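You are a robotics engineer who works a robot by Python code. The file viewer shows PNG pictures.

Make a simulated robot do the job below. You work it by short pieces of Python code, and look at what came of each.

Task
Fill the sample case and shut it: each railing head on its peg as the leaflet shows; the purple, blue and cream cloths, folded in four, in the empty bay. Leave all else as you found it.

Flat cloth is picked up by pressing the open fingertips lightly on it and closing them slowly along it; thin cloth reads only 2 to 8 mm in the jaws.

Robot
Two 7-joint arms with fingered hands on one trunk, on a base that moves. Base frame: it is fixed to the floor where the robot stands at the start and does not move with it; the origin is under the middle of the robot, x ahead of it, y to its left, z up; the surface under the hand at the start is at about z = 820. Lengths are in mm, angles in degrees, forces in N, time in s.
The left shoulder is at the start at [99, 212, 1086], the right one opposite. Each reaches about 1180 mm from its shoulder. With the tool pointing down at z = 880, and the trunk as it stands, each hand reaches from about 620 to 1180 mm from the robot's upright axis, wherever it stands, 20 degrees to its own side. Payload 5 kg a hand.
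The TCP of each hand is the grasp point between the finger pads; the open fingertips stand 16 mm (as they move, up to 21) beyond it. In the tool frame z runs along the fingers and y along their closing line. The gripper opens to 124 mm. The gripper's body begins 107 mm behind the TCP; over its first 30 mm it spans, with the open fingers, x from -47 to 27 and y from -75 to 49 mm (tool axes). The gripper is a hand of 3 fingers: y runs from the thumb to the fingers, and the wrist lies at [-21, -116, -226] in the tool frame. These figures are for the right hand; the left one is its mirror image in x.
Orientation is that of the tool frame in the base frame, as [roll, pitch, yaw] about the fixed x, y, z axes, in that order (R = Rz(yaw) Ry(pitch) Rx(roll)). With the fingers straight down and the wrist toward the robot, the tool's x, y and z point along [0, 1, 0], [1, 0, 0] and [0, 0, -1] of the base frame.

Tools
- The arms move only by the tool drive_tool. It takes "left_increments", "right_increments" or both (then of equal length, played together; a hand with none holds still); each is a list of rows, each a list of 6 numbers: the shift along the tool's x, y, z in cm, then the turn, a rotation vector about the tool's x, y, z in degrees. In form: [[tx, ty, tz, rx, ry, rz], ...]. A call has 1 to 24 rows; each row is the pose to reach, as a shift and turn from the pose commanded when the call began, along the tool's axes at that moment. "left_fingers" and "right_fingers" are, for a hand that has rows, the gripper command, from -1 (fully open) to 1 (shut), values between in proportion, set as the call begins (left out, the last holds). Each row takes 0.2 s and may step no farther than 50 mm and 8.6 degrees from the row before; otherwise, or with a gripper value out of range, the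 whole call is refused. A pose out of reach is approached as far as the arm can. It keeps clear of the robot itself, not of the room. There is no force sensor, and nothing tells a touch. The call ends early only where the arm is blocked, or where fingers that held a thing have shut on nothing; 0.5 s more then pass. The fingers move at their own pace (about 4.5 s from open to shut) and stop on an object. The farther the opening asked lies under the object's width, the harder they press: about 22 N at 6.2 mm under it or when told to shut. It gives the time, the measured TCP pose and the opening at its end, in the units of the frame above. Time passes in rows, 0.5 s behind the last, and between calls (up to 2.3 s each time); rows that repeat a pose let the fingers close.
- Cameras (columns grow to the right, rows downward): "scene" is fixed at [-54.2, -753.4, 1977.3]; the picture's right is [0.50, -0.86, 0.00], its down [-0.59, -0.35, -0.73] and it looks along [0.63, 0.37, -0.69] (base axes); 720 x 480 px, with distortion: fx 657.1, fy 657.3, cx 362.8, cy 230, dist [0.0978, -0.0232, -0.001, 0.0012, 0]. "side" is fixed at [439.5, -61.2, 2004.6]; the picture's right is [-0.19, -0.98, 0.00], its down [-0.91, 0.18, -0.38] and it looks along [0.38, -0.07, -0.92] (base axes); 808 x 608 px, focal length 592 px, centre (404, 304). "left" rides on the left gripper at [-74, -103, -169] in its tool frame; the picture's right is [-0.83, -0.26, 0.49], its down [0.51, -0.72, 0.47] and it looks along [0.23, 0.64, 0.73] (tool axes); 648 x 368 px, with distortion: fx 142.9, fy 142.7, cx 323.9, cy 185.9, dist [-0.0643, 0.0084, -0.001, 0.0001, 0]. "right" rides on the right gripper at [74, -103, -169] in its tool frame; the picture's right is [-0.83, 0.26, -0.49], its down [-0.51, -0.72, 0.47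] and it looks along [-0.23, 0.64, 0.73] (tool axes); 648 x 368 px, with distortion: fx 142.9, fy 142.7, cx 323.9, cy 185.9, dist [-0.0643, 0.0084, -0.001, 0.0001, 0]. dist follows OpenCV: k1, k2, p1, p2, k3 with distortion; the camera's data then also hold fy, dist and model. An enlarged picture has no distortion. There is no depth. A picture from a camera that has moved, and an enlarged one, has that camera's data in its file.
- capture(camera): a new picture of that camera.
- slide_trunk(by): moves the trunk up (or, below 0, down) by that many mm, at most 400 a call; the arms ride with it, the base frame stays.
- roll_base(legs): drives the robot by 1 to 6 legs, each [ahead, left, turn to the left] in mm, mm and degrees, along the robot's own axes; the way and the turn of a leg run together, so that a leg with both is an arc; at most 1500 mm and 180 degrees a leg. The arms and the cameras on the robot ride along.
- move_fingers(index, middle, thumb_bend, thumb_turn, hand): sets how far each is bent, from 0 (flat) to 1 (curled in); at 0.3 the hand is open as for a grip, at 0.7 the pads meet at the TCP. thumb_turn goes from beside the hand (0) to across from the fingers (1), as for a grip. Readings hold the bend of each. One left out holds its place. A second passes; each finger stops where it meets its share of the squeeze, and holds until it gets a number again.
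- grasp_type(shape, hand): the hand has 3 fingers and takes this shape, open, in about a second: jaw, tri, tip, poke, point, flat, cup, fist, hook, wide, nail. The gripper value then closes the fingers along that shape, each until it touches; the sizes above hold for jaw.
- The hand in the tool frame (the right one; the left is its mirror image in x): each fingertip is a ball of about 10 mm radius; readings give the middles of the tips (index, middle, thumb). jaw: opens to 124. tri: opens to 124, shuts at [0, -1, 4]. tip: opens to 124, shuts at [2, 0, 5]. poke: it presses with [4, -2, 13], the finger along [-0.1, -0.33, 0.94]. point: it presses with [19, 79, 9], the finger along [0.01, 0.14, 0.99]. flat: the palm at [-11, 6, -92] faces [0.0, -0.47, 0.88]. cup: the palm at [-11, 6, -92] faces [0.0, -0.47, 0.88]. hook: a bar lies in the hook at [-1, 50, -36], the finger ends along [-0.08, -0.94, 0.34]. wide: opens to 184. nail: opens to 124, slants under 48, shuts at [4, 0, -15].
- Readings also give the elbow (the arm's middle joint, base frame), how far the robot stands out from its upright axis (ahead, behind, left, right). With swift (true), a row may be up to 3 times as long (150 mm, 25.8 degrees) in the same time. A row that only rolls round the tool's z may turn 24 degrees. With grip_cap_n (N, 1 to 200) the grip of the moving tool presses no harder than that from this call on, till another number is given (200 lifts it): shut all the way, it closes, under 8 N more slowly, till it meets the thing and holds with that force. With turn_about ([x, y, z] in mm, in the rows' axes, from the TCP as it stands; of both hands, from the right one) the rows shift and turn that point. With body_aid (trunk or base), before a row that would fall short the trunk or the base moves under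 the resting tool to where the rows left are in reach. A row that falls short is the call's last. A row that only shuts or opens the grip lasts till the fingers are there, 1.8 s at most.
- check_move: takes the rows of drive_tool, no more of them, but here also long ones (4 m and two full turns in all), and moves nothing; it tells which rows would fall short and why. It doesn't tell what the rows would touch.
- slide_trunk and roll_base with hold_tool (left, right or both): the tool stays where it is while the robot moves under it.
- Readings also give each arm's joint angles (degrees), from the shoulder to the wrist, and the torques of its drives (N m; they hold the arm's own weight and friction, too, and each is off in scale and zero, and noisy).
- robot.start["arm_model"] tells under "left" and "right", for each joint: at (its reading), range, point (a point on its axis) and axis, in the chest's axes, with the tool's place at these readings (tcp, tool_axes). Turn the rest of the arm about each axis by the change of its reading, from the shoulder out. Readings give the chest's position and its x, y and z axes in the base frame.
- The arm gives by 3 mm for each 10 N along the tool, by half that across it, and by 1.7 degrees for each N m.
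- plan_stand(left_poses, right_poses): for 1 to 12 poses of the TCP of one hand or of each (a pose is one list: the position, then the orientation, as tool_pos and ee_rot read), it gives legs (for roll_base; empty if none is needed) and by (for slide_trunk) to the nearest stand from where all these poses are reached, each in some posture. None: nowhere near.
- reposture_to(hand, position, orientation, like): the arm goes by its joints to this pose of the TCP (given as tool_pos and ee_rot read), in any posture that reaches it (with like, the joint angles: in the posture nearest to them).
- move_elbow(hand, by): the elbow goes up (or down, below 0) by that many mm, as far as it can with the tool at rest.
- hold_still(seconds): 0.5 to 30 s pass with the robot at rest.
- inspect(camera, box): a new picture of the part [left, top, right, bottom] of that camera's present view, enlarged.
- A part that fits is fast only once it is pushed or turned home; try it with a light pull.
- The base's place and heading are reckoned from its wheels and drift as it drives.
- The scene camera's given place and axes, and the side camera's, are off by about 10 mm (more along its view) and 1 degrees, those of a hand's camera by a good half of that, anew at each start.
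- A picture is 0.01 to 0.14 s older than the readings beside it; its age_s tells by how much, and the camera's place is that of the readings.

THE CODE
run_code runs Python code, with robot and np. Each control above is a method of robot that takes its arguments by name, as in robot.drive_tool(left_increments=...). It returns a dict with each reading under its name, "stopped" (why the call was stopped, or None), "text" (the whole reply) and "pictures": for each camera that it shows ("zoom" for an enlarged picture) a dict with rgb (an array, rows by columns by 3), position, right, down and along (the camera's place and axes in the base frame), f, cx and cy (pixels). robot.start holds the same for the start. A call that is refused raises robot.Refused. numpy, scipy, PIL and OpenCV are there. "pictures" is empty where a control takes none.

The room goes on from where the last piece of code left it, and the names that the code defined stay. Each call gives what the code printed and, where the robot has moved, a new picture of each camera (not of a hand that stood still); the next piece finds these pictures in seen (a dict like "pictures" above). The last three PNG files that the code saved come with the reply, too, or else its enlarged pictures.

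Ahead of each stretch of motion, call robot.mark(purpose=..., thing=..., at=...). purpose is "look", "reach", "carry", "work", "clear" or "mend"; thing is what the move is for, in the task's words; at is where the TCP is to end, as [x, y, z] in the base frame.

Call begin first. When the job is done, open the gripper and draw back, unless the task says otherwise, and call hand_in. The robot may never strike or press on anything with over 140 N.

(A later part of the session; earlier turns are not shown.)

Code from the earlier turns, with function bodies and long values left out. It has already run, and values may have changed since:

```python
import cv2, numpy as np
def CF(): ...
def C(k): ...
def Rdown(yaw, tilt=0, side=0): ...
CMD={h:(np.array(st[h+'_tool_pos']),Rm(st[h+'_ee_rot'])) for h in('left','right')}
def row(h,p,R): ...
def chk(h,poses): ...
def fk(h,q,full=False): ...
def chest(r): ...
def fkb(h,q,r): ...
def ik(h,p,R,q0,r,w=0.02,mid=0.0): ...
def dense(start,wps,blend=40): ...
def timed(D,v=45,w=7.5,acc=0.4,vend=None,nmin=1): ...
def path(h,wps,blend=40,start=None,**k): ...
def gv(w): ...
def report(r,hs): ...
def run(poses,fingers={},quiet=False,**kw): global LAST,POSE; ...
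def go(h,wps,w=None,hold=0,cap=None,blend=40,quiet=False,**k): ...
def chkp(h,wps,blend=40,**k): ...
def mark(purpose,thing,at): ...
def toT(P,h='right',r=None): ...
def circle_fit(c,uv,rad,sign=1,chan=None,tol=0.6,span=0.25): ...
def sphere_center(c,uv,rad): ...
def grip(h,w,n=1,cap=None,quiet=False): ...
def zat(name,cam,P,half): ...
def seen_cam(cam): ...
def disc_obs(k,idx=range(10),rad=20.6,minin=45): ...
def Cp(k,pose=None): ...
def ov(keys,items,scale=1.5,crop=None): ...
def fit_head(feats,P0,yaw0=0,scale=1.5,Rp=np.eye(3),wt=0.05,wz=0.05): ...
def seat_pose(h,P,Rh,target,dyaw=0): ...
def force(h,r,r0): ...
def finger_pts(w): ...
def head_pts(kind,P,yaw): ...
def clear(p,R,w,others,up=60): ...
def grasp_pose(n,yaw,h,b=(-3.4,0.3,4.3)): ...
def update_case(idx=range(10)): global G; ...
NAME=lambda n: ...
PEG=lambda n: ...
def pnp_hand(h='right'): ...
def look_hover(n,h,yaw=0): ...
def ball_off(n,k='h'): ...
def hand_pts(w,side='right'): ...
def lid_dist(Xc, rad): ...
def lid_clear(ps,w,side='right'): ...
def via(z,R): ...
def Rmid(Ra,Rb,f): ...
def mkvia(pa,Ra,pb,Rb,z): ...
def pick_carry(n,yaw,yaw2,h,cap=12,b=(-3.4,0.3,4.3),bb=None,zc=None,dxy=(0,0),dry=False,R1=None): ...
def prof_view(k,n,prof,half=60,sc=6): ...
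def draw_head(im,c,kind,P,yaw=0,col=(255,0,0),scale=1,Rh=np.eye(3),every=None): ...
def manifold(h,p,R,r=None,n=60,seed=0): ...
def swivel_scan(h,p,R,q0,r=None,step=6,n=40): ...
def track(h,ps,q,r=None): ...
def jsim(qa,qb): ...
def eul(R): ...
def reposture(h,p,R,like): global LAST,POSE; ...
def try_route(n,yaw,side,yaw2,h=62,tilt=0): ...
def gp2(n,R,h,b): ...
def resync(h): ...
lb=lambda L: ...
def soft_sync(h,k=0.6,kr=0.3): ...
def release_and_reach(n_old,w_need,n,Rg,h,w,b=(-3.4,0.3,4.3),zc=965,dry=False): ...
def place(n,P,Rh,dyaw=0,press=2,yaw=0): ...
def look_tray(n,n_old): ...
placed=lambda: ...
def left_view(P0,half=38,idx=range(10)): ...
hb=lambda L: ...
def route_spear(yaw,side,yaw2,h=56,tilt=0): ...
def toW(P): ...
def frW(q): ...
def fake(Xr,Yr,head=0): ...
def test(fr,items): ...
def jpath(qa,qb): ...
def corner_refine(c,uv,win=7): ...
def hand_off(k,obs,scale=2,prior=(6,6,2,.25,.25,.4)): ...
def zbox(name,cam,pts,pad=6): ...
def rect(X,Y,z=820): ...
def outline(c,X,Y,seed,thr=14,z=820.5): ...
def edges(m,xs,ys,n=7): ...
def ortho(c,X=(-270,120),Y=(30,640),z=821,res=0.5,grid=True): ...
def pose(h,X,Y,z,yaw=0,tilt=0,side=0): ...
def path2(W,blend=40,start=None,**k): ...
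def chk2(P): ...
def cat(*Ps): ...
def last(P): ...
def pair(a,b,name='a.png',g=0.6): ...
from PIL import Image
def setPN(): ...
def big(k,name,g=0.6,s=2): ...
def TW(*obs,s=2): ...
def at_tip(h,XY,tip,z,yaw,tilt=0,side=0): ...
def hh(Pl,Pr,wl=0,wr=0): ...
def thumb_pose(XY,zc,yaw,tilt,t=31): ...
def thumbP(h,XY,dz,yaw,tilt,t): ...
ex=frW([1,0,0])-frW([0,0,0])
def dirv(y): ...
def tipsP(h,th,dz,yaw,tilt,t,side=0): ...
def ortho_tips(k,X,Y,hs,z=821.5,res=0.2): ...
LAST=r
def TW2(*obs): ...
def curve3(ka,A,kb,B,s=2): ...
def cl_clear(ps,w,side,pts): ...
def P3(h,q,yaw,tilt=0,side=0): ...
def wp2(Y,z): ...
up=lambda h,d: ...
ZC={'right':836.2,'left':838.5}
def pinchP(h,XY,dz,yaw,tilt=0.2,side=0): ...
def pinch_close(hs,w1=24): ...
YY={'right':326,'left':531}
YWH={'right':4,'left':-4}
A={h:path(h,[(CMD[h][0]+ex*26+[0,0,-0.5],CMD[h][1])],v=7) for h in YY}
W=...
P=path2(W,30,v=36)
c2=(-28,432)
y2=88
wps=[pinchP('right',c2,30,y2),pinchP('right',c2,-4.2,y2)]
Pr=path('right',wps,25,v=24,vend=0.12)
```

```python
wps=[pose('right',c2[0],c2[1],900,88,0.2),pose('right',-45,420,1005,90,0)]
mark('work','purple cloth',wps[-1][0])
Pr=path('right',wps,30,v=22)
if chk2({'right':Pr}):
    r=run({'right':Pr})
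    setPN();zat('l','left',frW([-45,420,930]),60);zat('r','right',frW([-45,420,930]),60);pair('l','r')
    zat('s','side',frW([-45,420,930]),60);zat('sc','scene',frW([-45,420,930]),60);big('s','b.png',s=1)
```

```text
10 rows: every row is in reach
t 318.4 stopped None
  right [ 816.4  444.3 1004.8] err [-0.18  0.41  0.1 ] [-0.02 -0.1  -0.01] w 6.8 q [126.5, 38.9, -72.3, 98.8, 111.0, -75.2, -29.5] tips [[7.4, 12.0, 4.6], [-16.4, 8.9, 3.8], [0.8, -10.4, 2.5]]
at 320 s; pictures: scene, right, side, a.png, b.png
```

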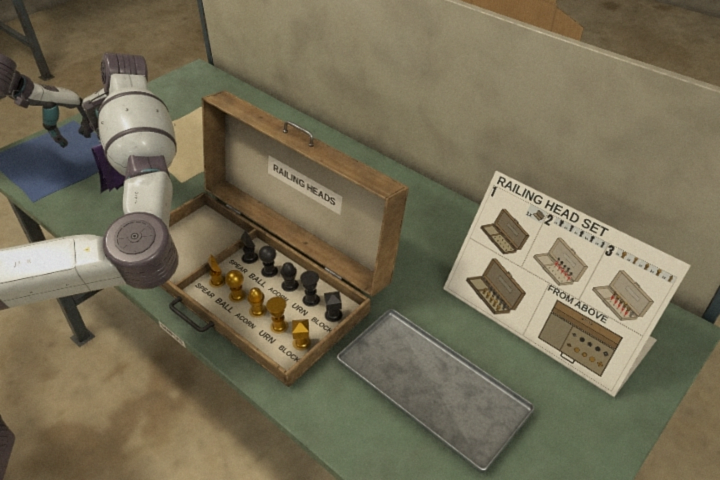

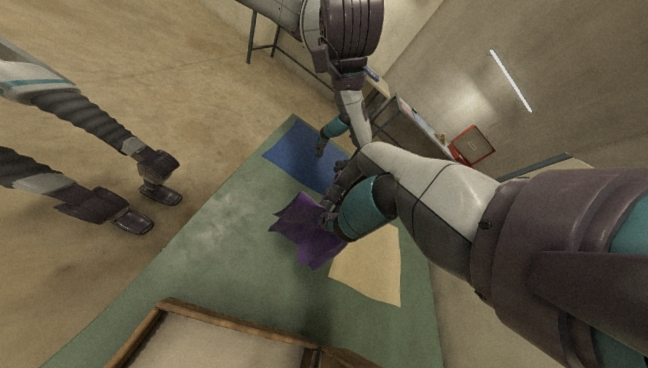

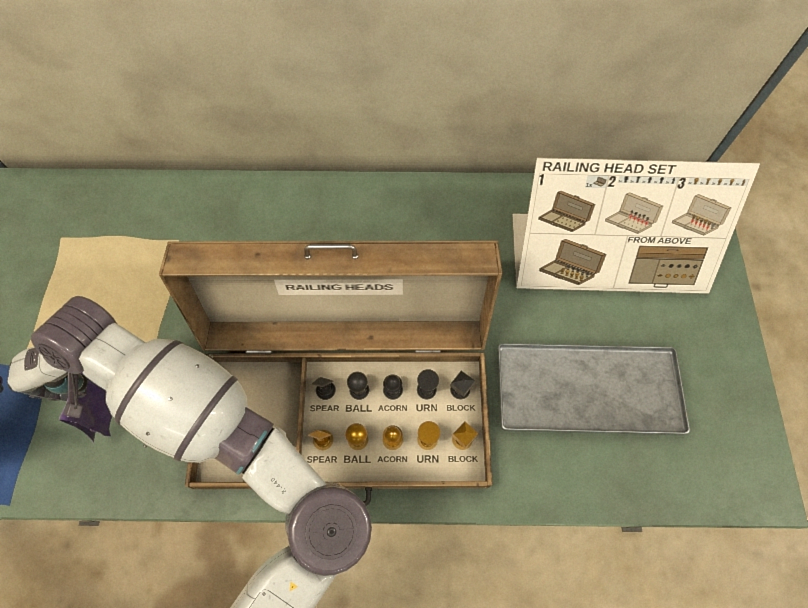

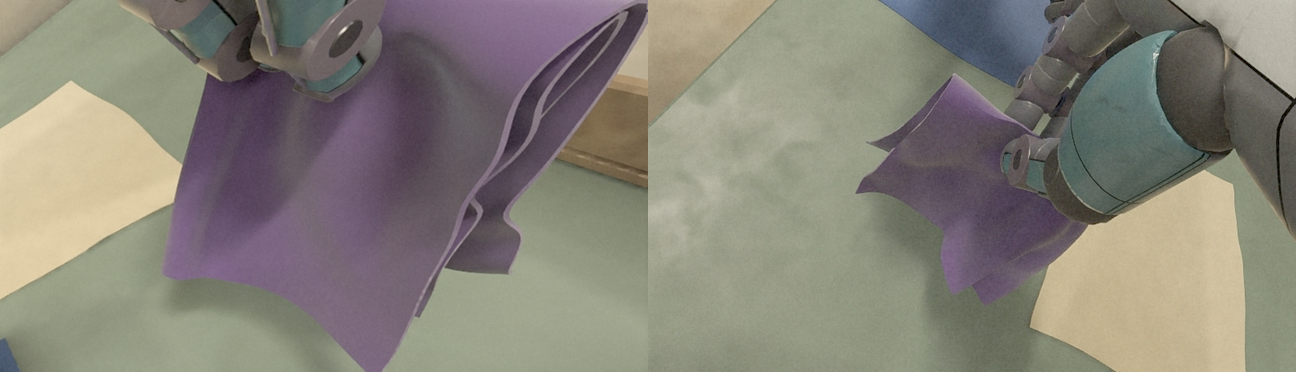

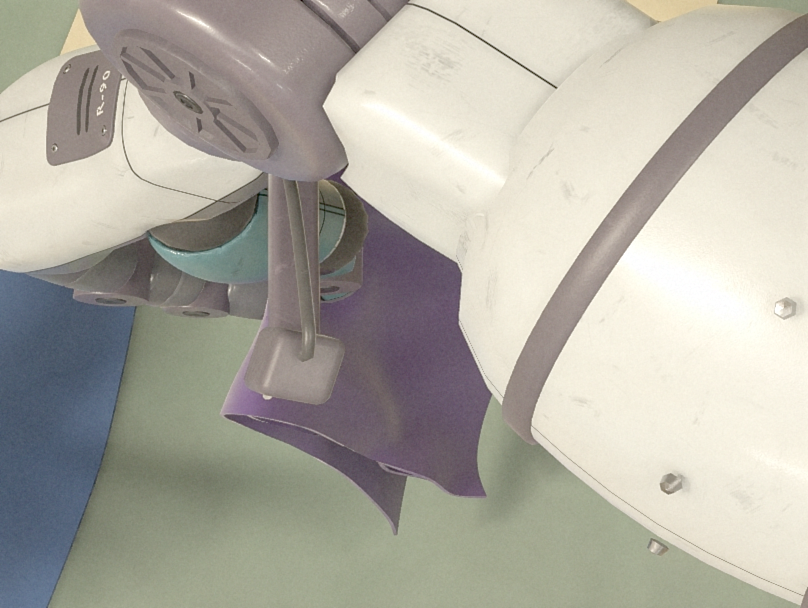

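```python
def bay_path(zend,Y=150,x0=-150,xe=-40,yaw=0,hang=112):
    zt=zend-5+hang
    return [pose('right',-110,290,1022,45,0),pose('right',x0-2,Y+8,max(1015,zt+35),yaw,0),pose('right',x0+4,Y,zt+2,yaw,0),pose('right',xe-22,Y,zend+17,yaw,0),pose('right',xe,Y,zend,yaw,0)]
wps=bay_path(854.5)
Pr=path('right',wps[:2],45,v=38)
Pr+=path('right',wps[2:],18,start=Pr[-1],v=20,vend=0.25)
print(len(Pr),lid_clear(Pr,8),lid_clear([pose('right',-14,150,854,0),pose('right',-14,150,900,0)],24))
if chk2({'right':Pr}):
    mark('carry','purple cloth',wps[-1][0])
    r=run({'right':Pr})
    setPN();zbox('r','right',rect((-190,60),(50,250),830));zbox('l','left',rect((-190,60),(50,250),830));pair('l','r')
```

```text
27 62.9 32.0
27 rows: every row is in reach
t 326.3 stopped None
  right [770.5 181.3 854.1] err [-0.41  0.1  -0.1 ] [-0.04  0.31  0.19] w 6.4 q [123.1, 68.0, -86.3, 121.1, 58.9, -69.7, 57.7] tips [[8.2, 11.3, 3.8], [-16.4, 8.9, 3.8], [-1.5, -10.2, 1.9]]
at 326 s; pictures: scene, right, side, a.png
```

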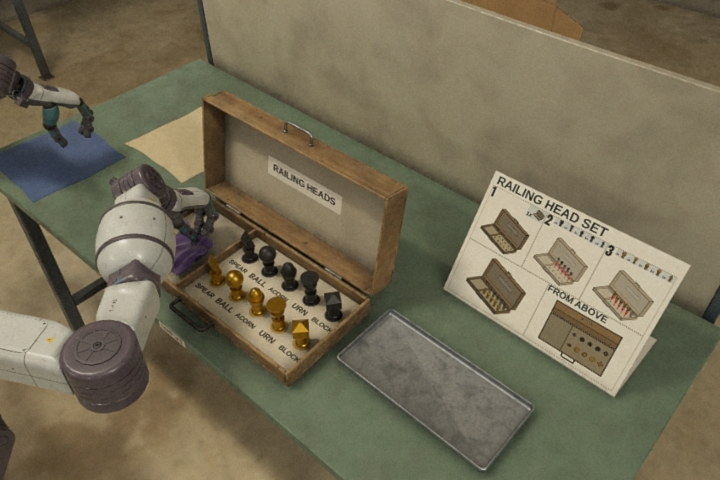

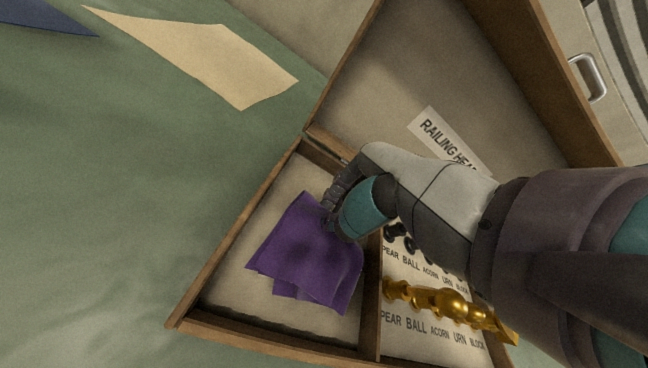

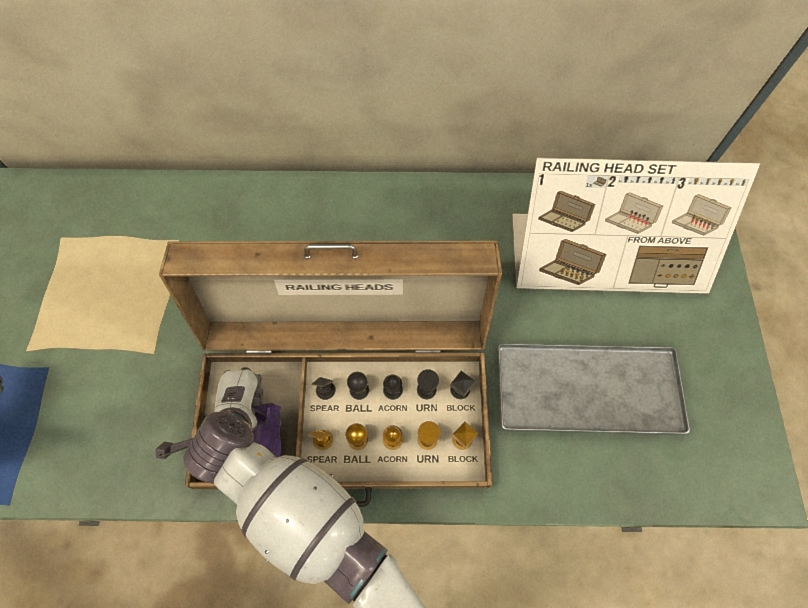

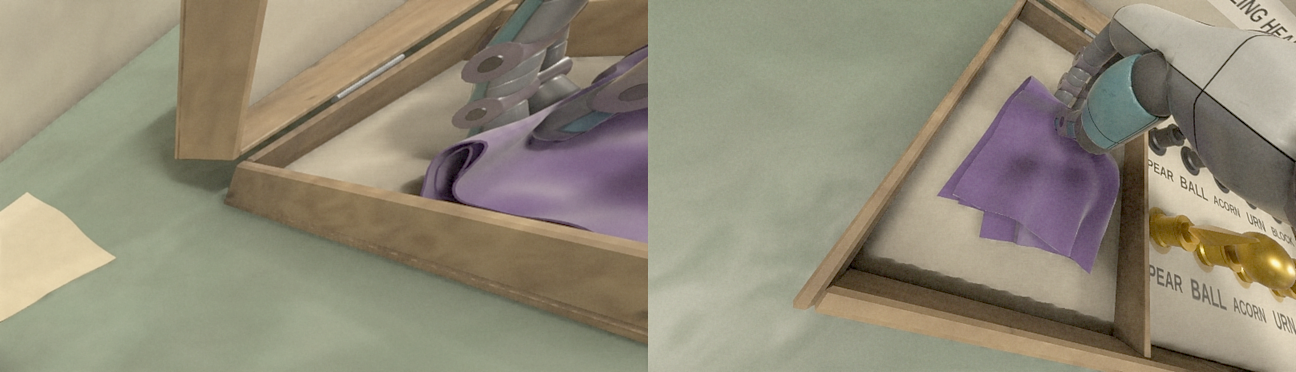

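```python
zbox('r','right',rect((-170,0),(60,240),832));big('r','a.png',0.5)
Image.fromarray(ortho(Cp('r'),(-200,40),(40,260),z=833,res=0.3)[0]).save('b.png')
zat('l','left',frW([-40,170,850]),31);big('l','c.png',0.5,1.5)
```

```text
at 326 s; pictures: a.png, b.png, c.png
```

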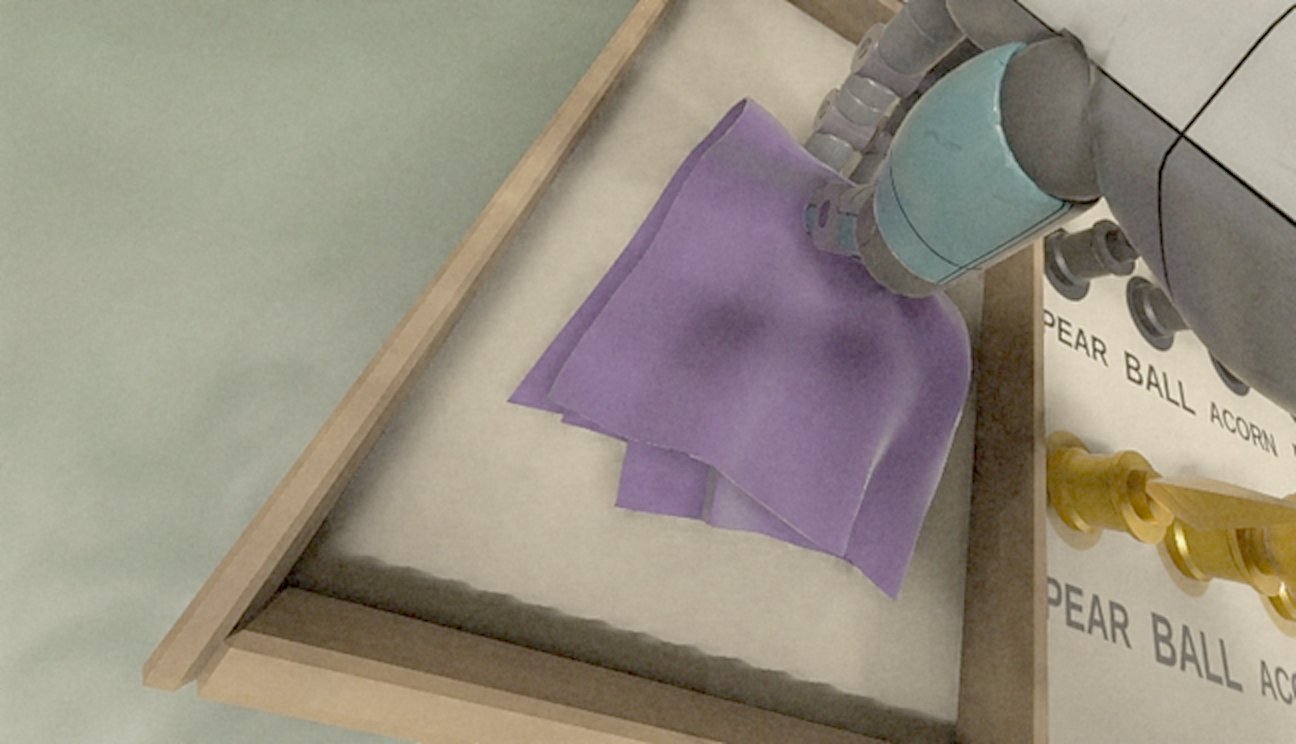

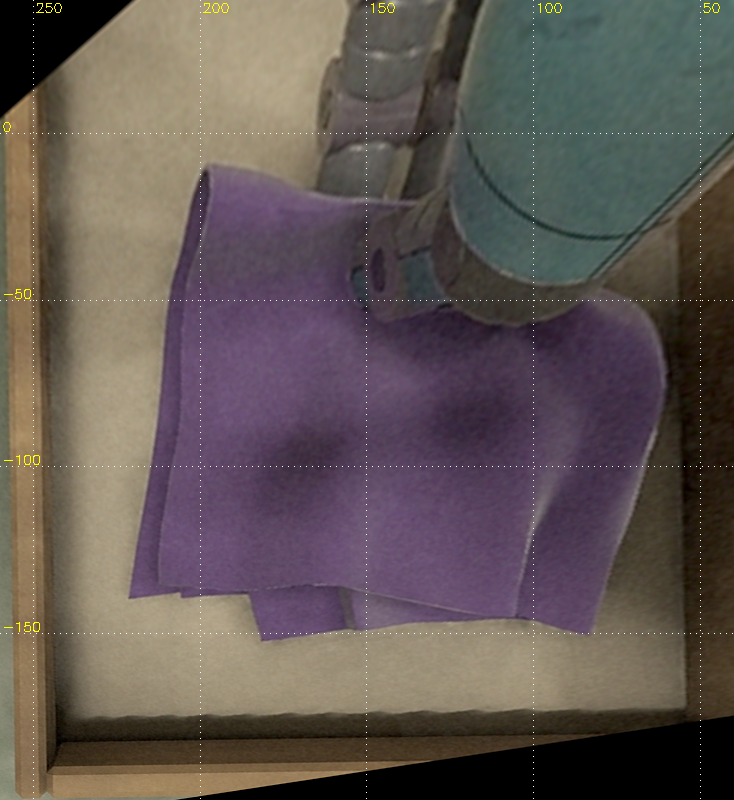

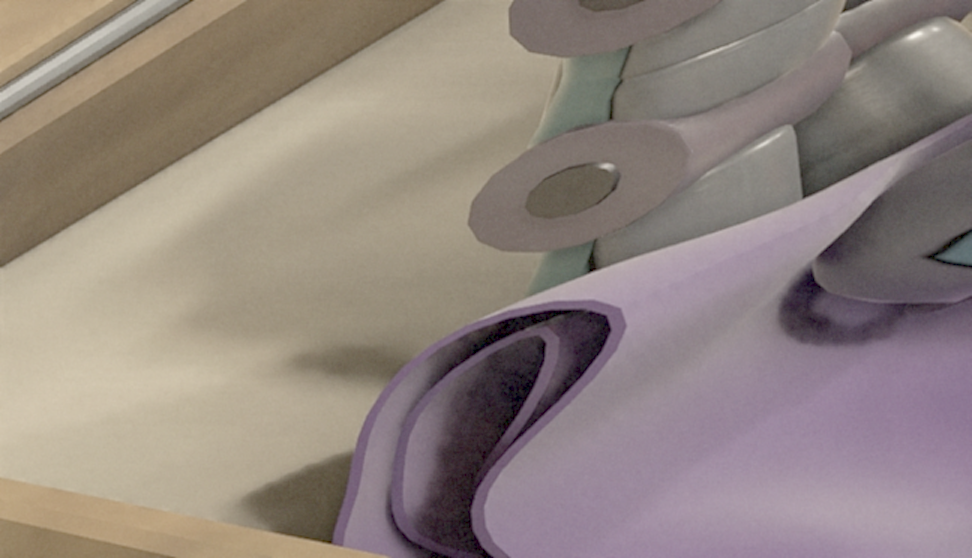

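```python
mark('clear','purple cloth',pose('right',-14,150,915,0)[0])
r=run({'right':path('right',[(CMD['right'][0]+ex*27+[0,0,0.5],CMD['right'][1])],v=7)},{'right':gv(22)},quiet=True)
W={'right':[(CMD['right'][0]+[0,0,70]-ex*5,CMD['right'][1]),pose('right',-70,400,945,0),pose('right',-88,613,900,1)],'left':[pose('left',-75,790,935,0),pose('left',-84,833,902,1)]}
Pr=path('right',W['right'],45,v=45);Pl=path('left',W['left'],30,v=30);Pl=[CMD['left']]*3+Pl
n=len(Pr);print(n,len(Pl),min(hh(Pl[min(i,len(Pl)-1)],Pr[i],42,42)[0] for i in range(n)),lid_clear(Pr,42))
P={'right':Pr,'left':Pl}
if chk2(P):
    mark('reach','blue cloth',pose('right',-88,613,836,0)[0])
    r=run(P,{'right':gv(42),'left':gv(42)})
    setPN();box=rect((-235,60),(575,875));zbox('l','left',box);zbox('r','right',box)
    ims=[ortho(Cp(k),(-240,70),(570,885),z=821,res=0.42)[0] for k in('l','r')]
    Image.fromarray(np.hstack(ims)).save('a.png')
    zbox('s','side',rect((-190,60),(50,250),830));Image.fromarray(ortho(C('s'),(-200,70),(40,260),z=835,res=0.3)[0]).save('b.png')
    zbox('sc','scene',rect((-190,60),(50,250),830));big('sc','c.png',s=1.3)
```

```text
14 13 22.5 30.6
14 rows: every row is in reach
t 331.1 stopped None
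  right [817.7 645.1 898.8] err [ 0.05  0.77 -0.9 ] [-0.14 -0.18 -0.01] w 39.0 q [129.2, 13.8, -87.7, 110.7, 56.5, -95.0, 93.4] tips [[8.0, 30.1, 4.9], [-16.5, 31.5, 5.2], [-0.4, -30.4, 3.8]]
  left [868.8 851.2 901.4] err [ 0.26 -0.78 -0.4 ] [-0.16  0.23 -0.01] w 41.3 q [117.1, 80.2, -73.9, 123.0, 66.4, -70.4, 47.2] tips [[-7.5, 29.7, 4.6], [16.2, 29.9, 5.5], [0.6, -32.0, 3.0]]
at 331 s; pictures: scene, right, left, side, a.png, b.png, c.png
```

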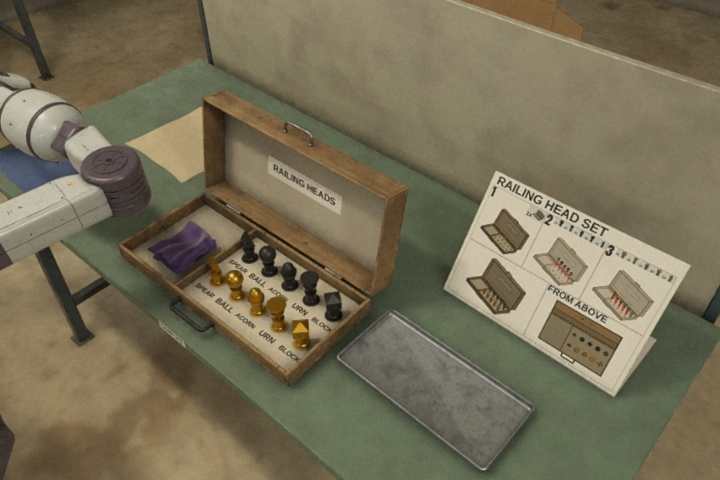

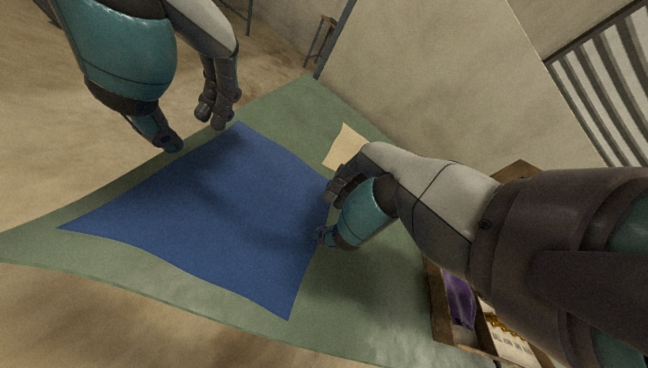

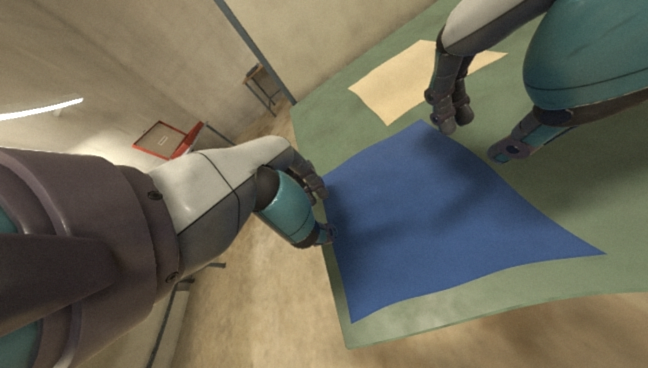

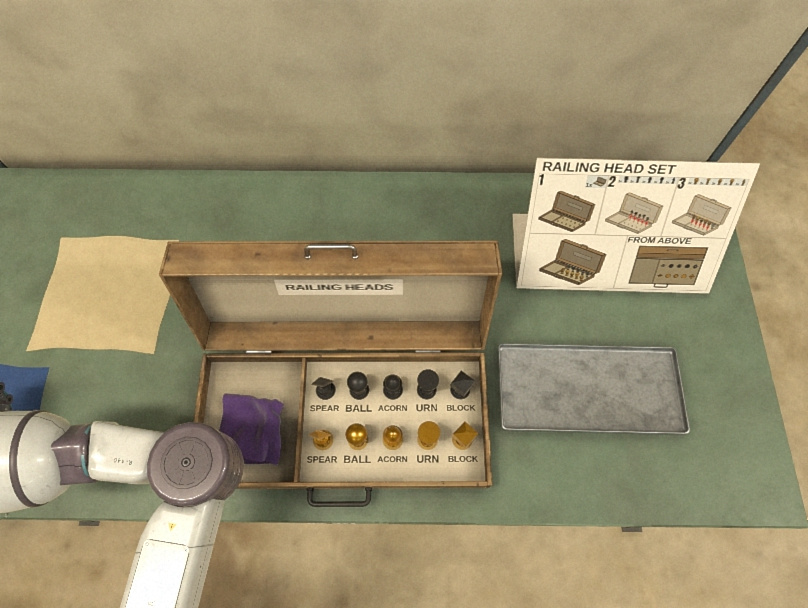

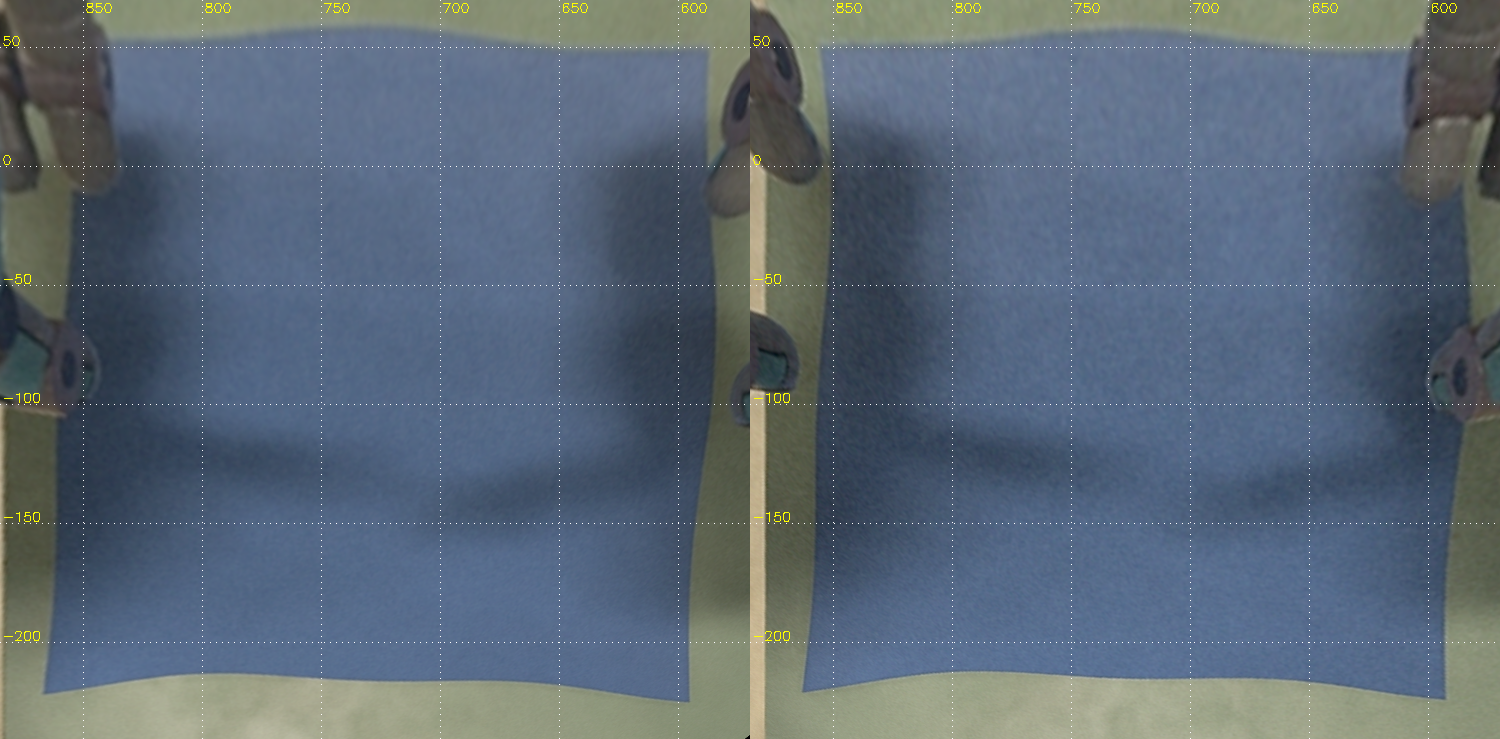

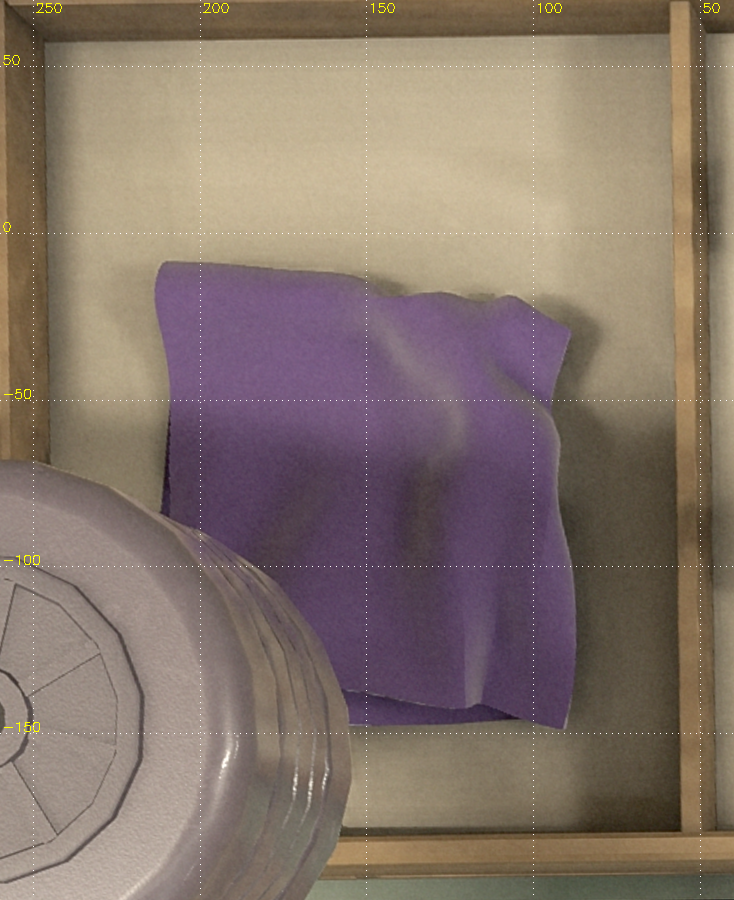

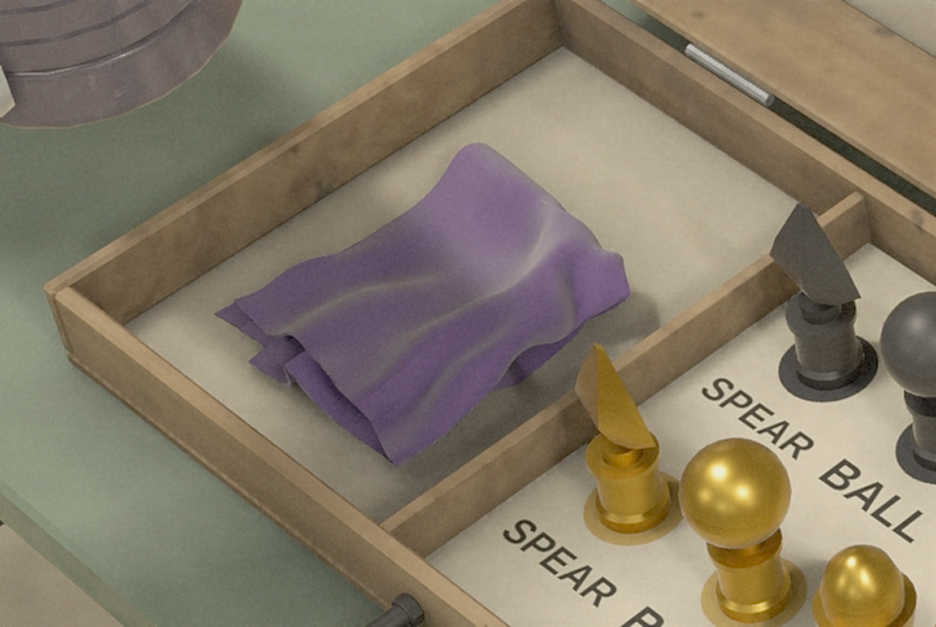

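```python
print('elbows',toW(LAST['right_elbow']).round(),toW(LAST['left_elbow']).round())
PP={'right':((-87,612),-1),'left':((-83.5,830),-2)}
W={h:[pinchP(h,PP[h][0],25,PP[h][1]),pinchP(h,PP[h][0],-5,PP[h][1])] for h in PP}
P=path2(W,15,v=22,vend=0.12)
print(len(P['left']),min(hh(a,b,42,42)[0] for a,b in zip(P['left'],P['right'])))
if chk2(P):
    r=run(P);print(r['left_ee_rot'],r['right_ee_rot'],toW(r['right_elbow']).round(),toW(r['left_elbow']).round())
    setPN();zat('l','left',frW([*PP['right'][0],825]),40);zat('r','right',frW([*PP['left'][0],825]),40);pair('l','r')
```

```text
elbows [-189.  148. 1108.] [-540. 1118. 1074.]
8 21.6
8 rows: every row is in reach
t 333.2 stopped None
  right [817.7 643.7 836.2] err [-0.85  0.57  5.  ] [0.16 0.27 0.29] w 41.3 q [124.9, 13.6, -91.3, 110.4, 51.5, -93.3, 96.5] tips [[8.0, 30.1, 4.9], [-16.2, 30.4, 5.0], [-0.4, -30.4, 3.8]]
  left [868.8 848.4 838.8] err [ 0.55 -0.58  5.3 ] [-0.07 -0.29 -0.01] w 42.1 q [111.0, 80.7, -76.2, 123.0, 60.9, -62.6, 46.8] tips [[-7.5, 29.7, 4.6], [16.2, 29.9, 5.5], [0.6, -32.0, 3.0]]
[179.5, 0.0, 76.3] [-179.9, -0.1, 77.6] [-189.  149. 1071.] [-547. 1120. 1062.]
at 333 s; pictures: scene, right, left, side, a.png
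```

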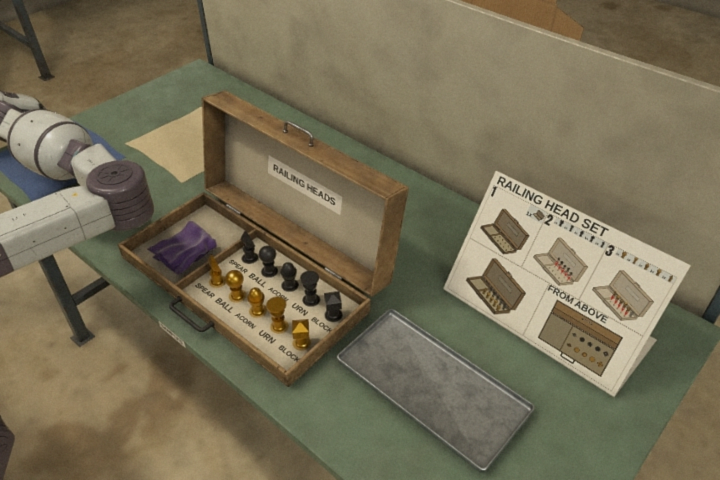

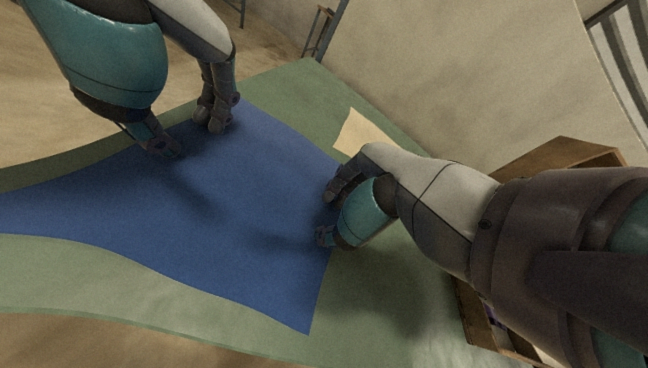

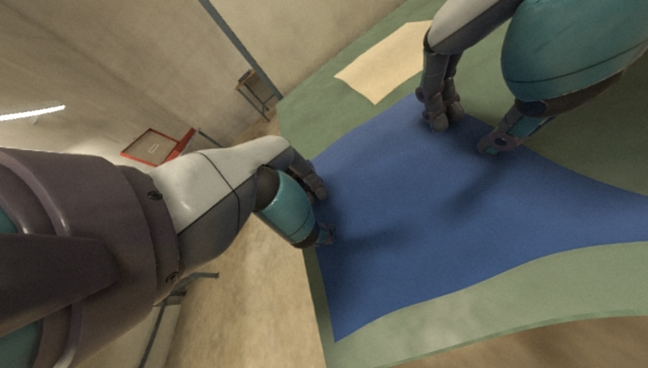

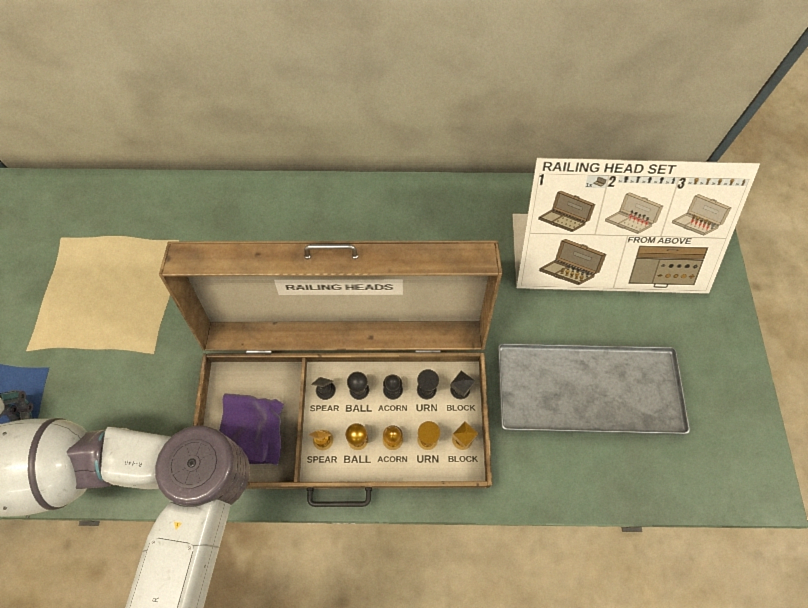

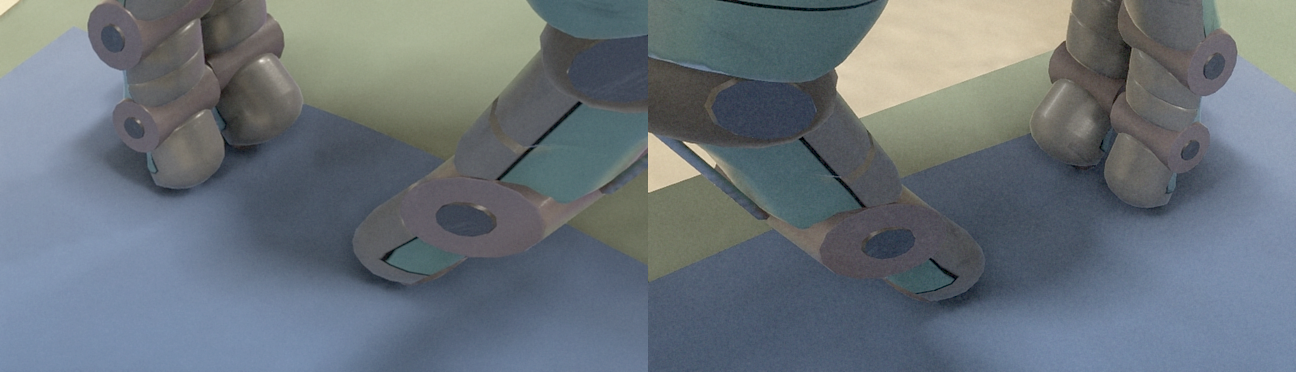

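```python
r=pinch_close(['left','right'],20)
setPN();zat('l','left',frW([*PP['right'][0],825]),40);zat('r','right',frW([*PP['left'][0],825]),40);pair('l','r')
zat('l2','left',frW([-85,720,825]),95);zat('r2','right',frW([-85,720,825]),95);pair('l2','r2','b.png')
```

```text
t 335.3 stopped None
  left [868.7 848.2 837.5] err [ 0.45 -0.78  4.  ] [-0.05 -0.19 -0.01] w 13.0 q [111.0, 80.7, -76.2, 123.0, 61.0, -62.6, 46.8] tips [[-6.9, 12.7, 3.9], [15.2, 12.9, 4.2], [0.0, -13.0, 2.3]]
  right [818.3 643.9 835. ] err [-0.25  0.77  3.8 ] [ 0.05 -0.22  0.29] w 13.7 q [124.8, 13.6, -91.6, 110.6, 50.9, -93.4, 96.7] tips [[9.2, 12.7, 3.5], [-15.9, 14.4, 4.0], [0.1, -11.6, 2.2]]
t 336.9 stopped None
  left [868.7 848.3 837.8] err [ 0.45 -0.68  3.3 ] [-0.05 -0.19 -0.01] w 3.8 q [111.0, 80.7, -76.2, 123.0, 61.0, -62.6, 46.8] tips [[-9.0, 9.3, 4.5], [15.7, 5.1, 2.0], [-0.8, -9.4, 2.2]]
  right [818.1 644.4 834.7] err [-0.45  1.27  2.5 ] [ 0.13 -0.34  0.29] w 7.8 q [124.8, 13.6, -91.6, 110.7, 50.8, -93.4, 96.8] tips [[7.9, 9.3, 2.8], [-15.2, 8.1, 2.2], [0.9, -8.1, 0.4]]
at 337 s; pictures: scene, right, left, side, a.png, b.png
```

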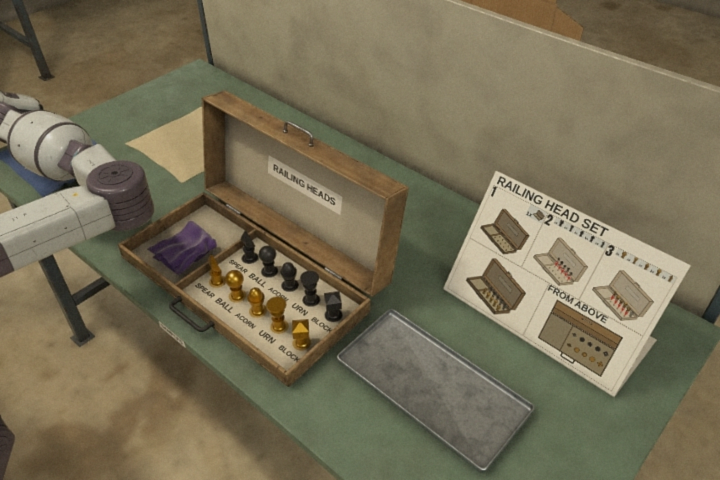

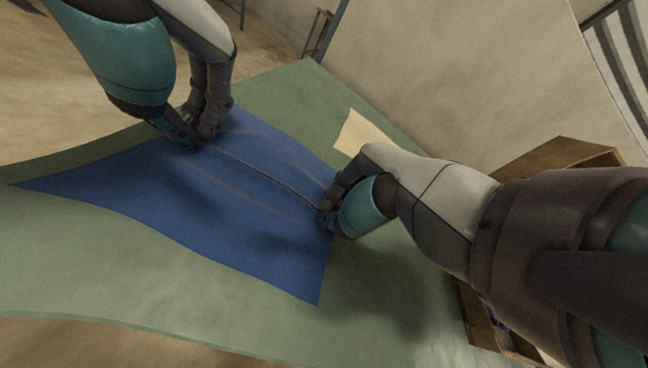

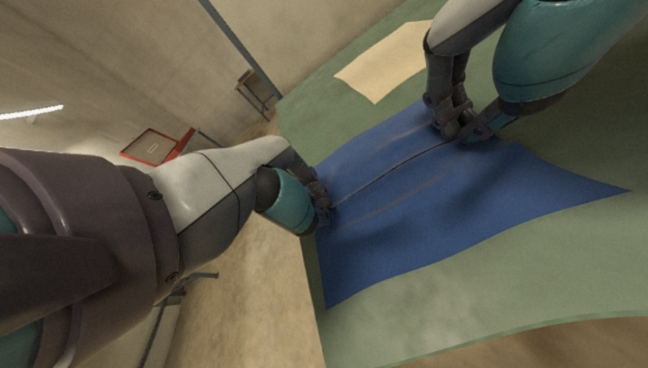

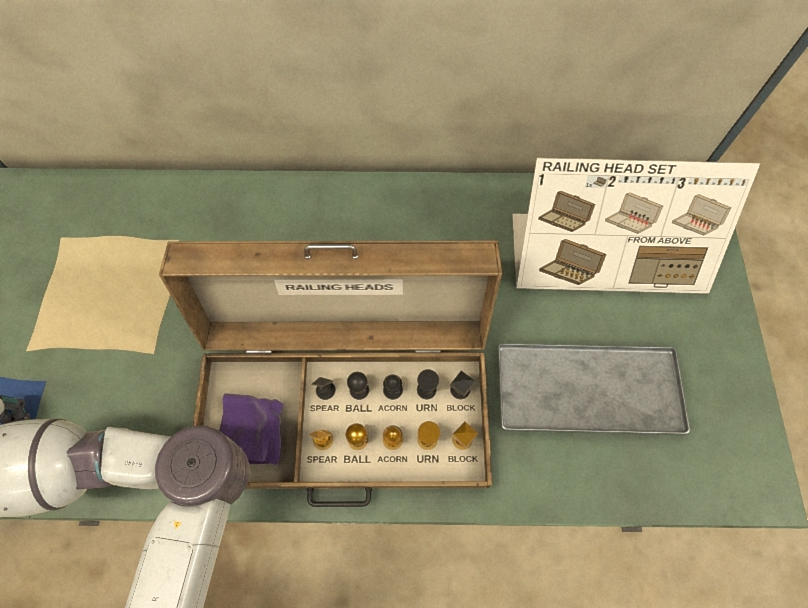

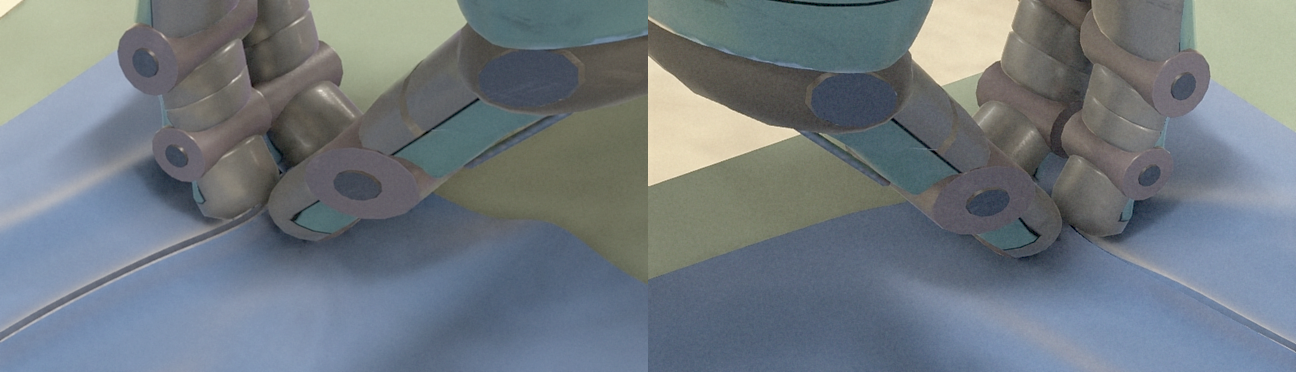

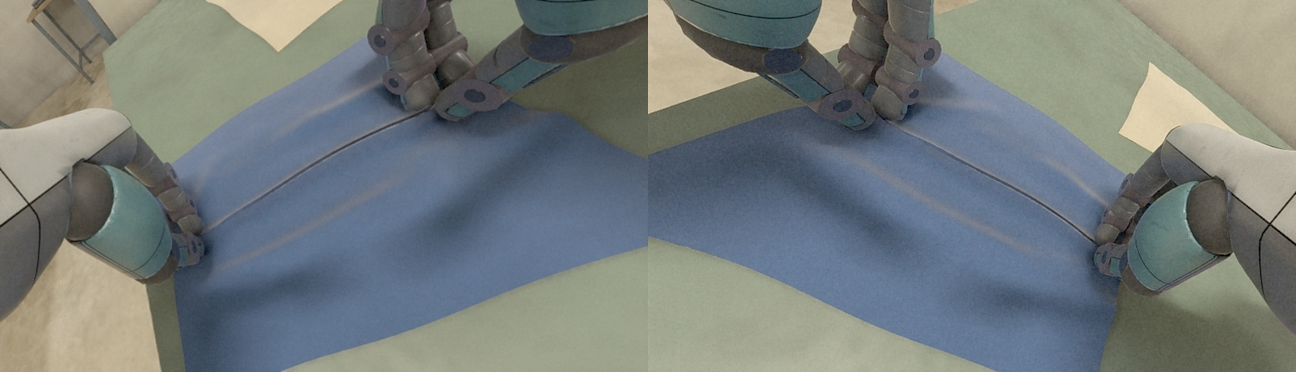

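```python
W={'right':[pose('right',-87,615,872,0,0.2)],'left':[pose('left',-84,827,874,-2,0.2)]}
P=path2(W,15,v=10)
mark('work','blue cloth',pose('right',-120,470,985,0)[0])
r=run(P)
setPN();zat('l','left',frW([*PP['right'][0],855]),40);zat('r','right',frW([*PP['left'][0],855]),40);pair('l','r')
zat('l2','left',frW([-85,720,840]),95);zat('r2','right',frW([-85,720,840]),95);pair('l2','r2','b.png')
```

```text
t 338.6 stopped None
  right [819.4 646.7 871.1] err [ 0.3   0.62 -0.6 ] [ 0.    0.   -0.21] w 3.2 q [127.0, 13.4, -89.2, 110.4, 54.0, -94.7, 95.0] tips [[9.0, 10.9, 3.6], [-15.6, 7.0, 2.7], [-0.1, -7.1, 2.9]]
  left [867.7 846.  874.2] err [ 0.55 -0.14  0.4 ] [ 0.    0.   -0.01] w 3.9 q [113.0, 80.4, -73.5, 123.3, 64.5, -66.5, 45.4] tips [[-7.7, 9.6, 3.8], [15.2, 5.0, 2.0], [-0.8, -9.4, 2.2]]
at 339 s; pictures: scene, right, left, side, a.png, b.png
```

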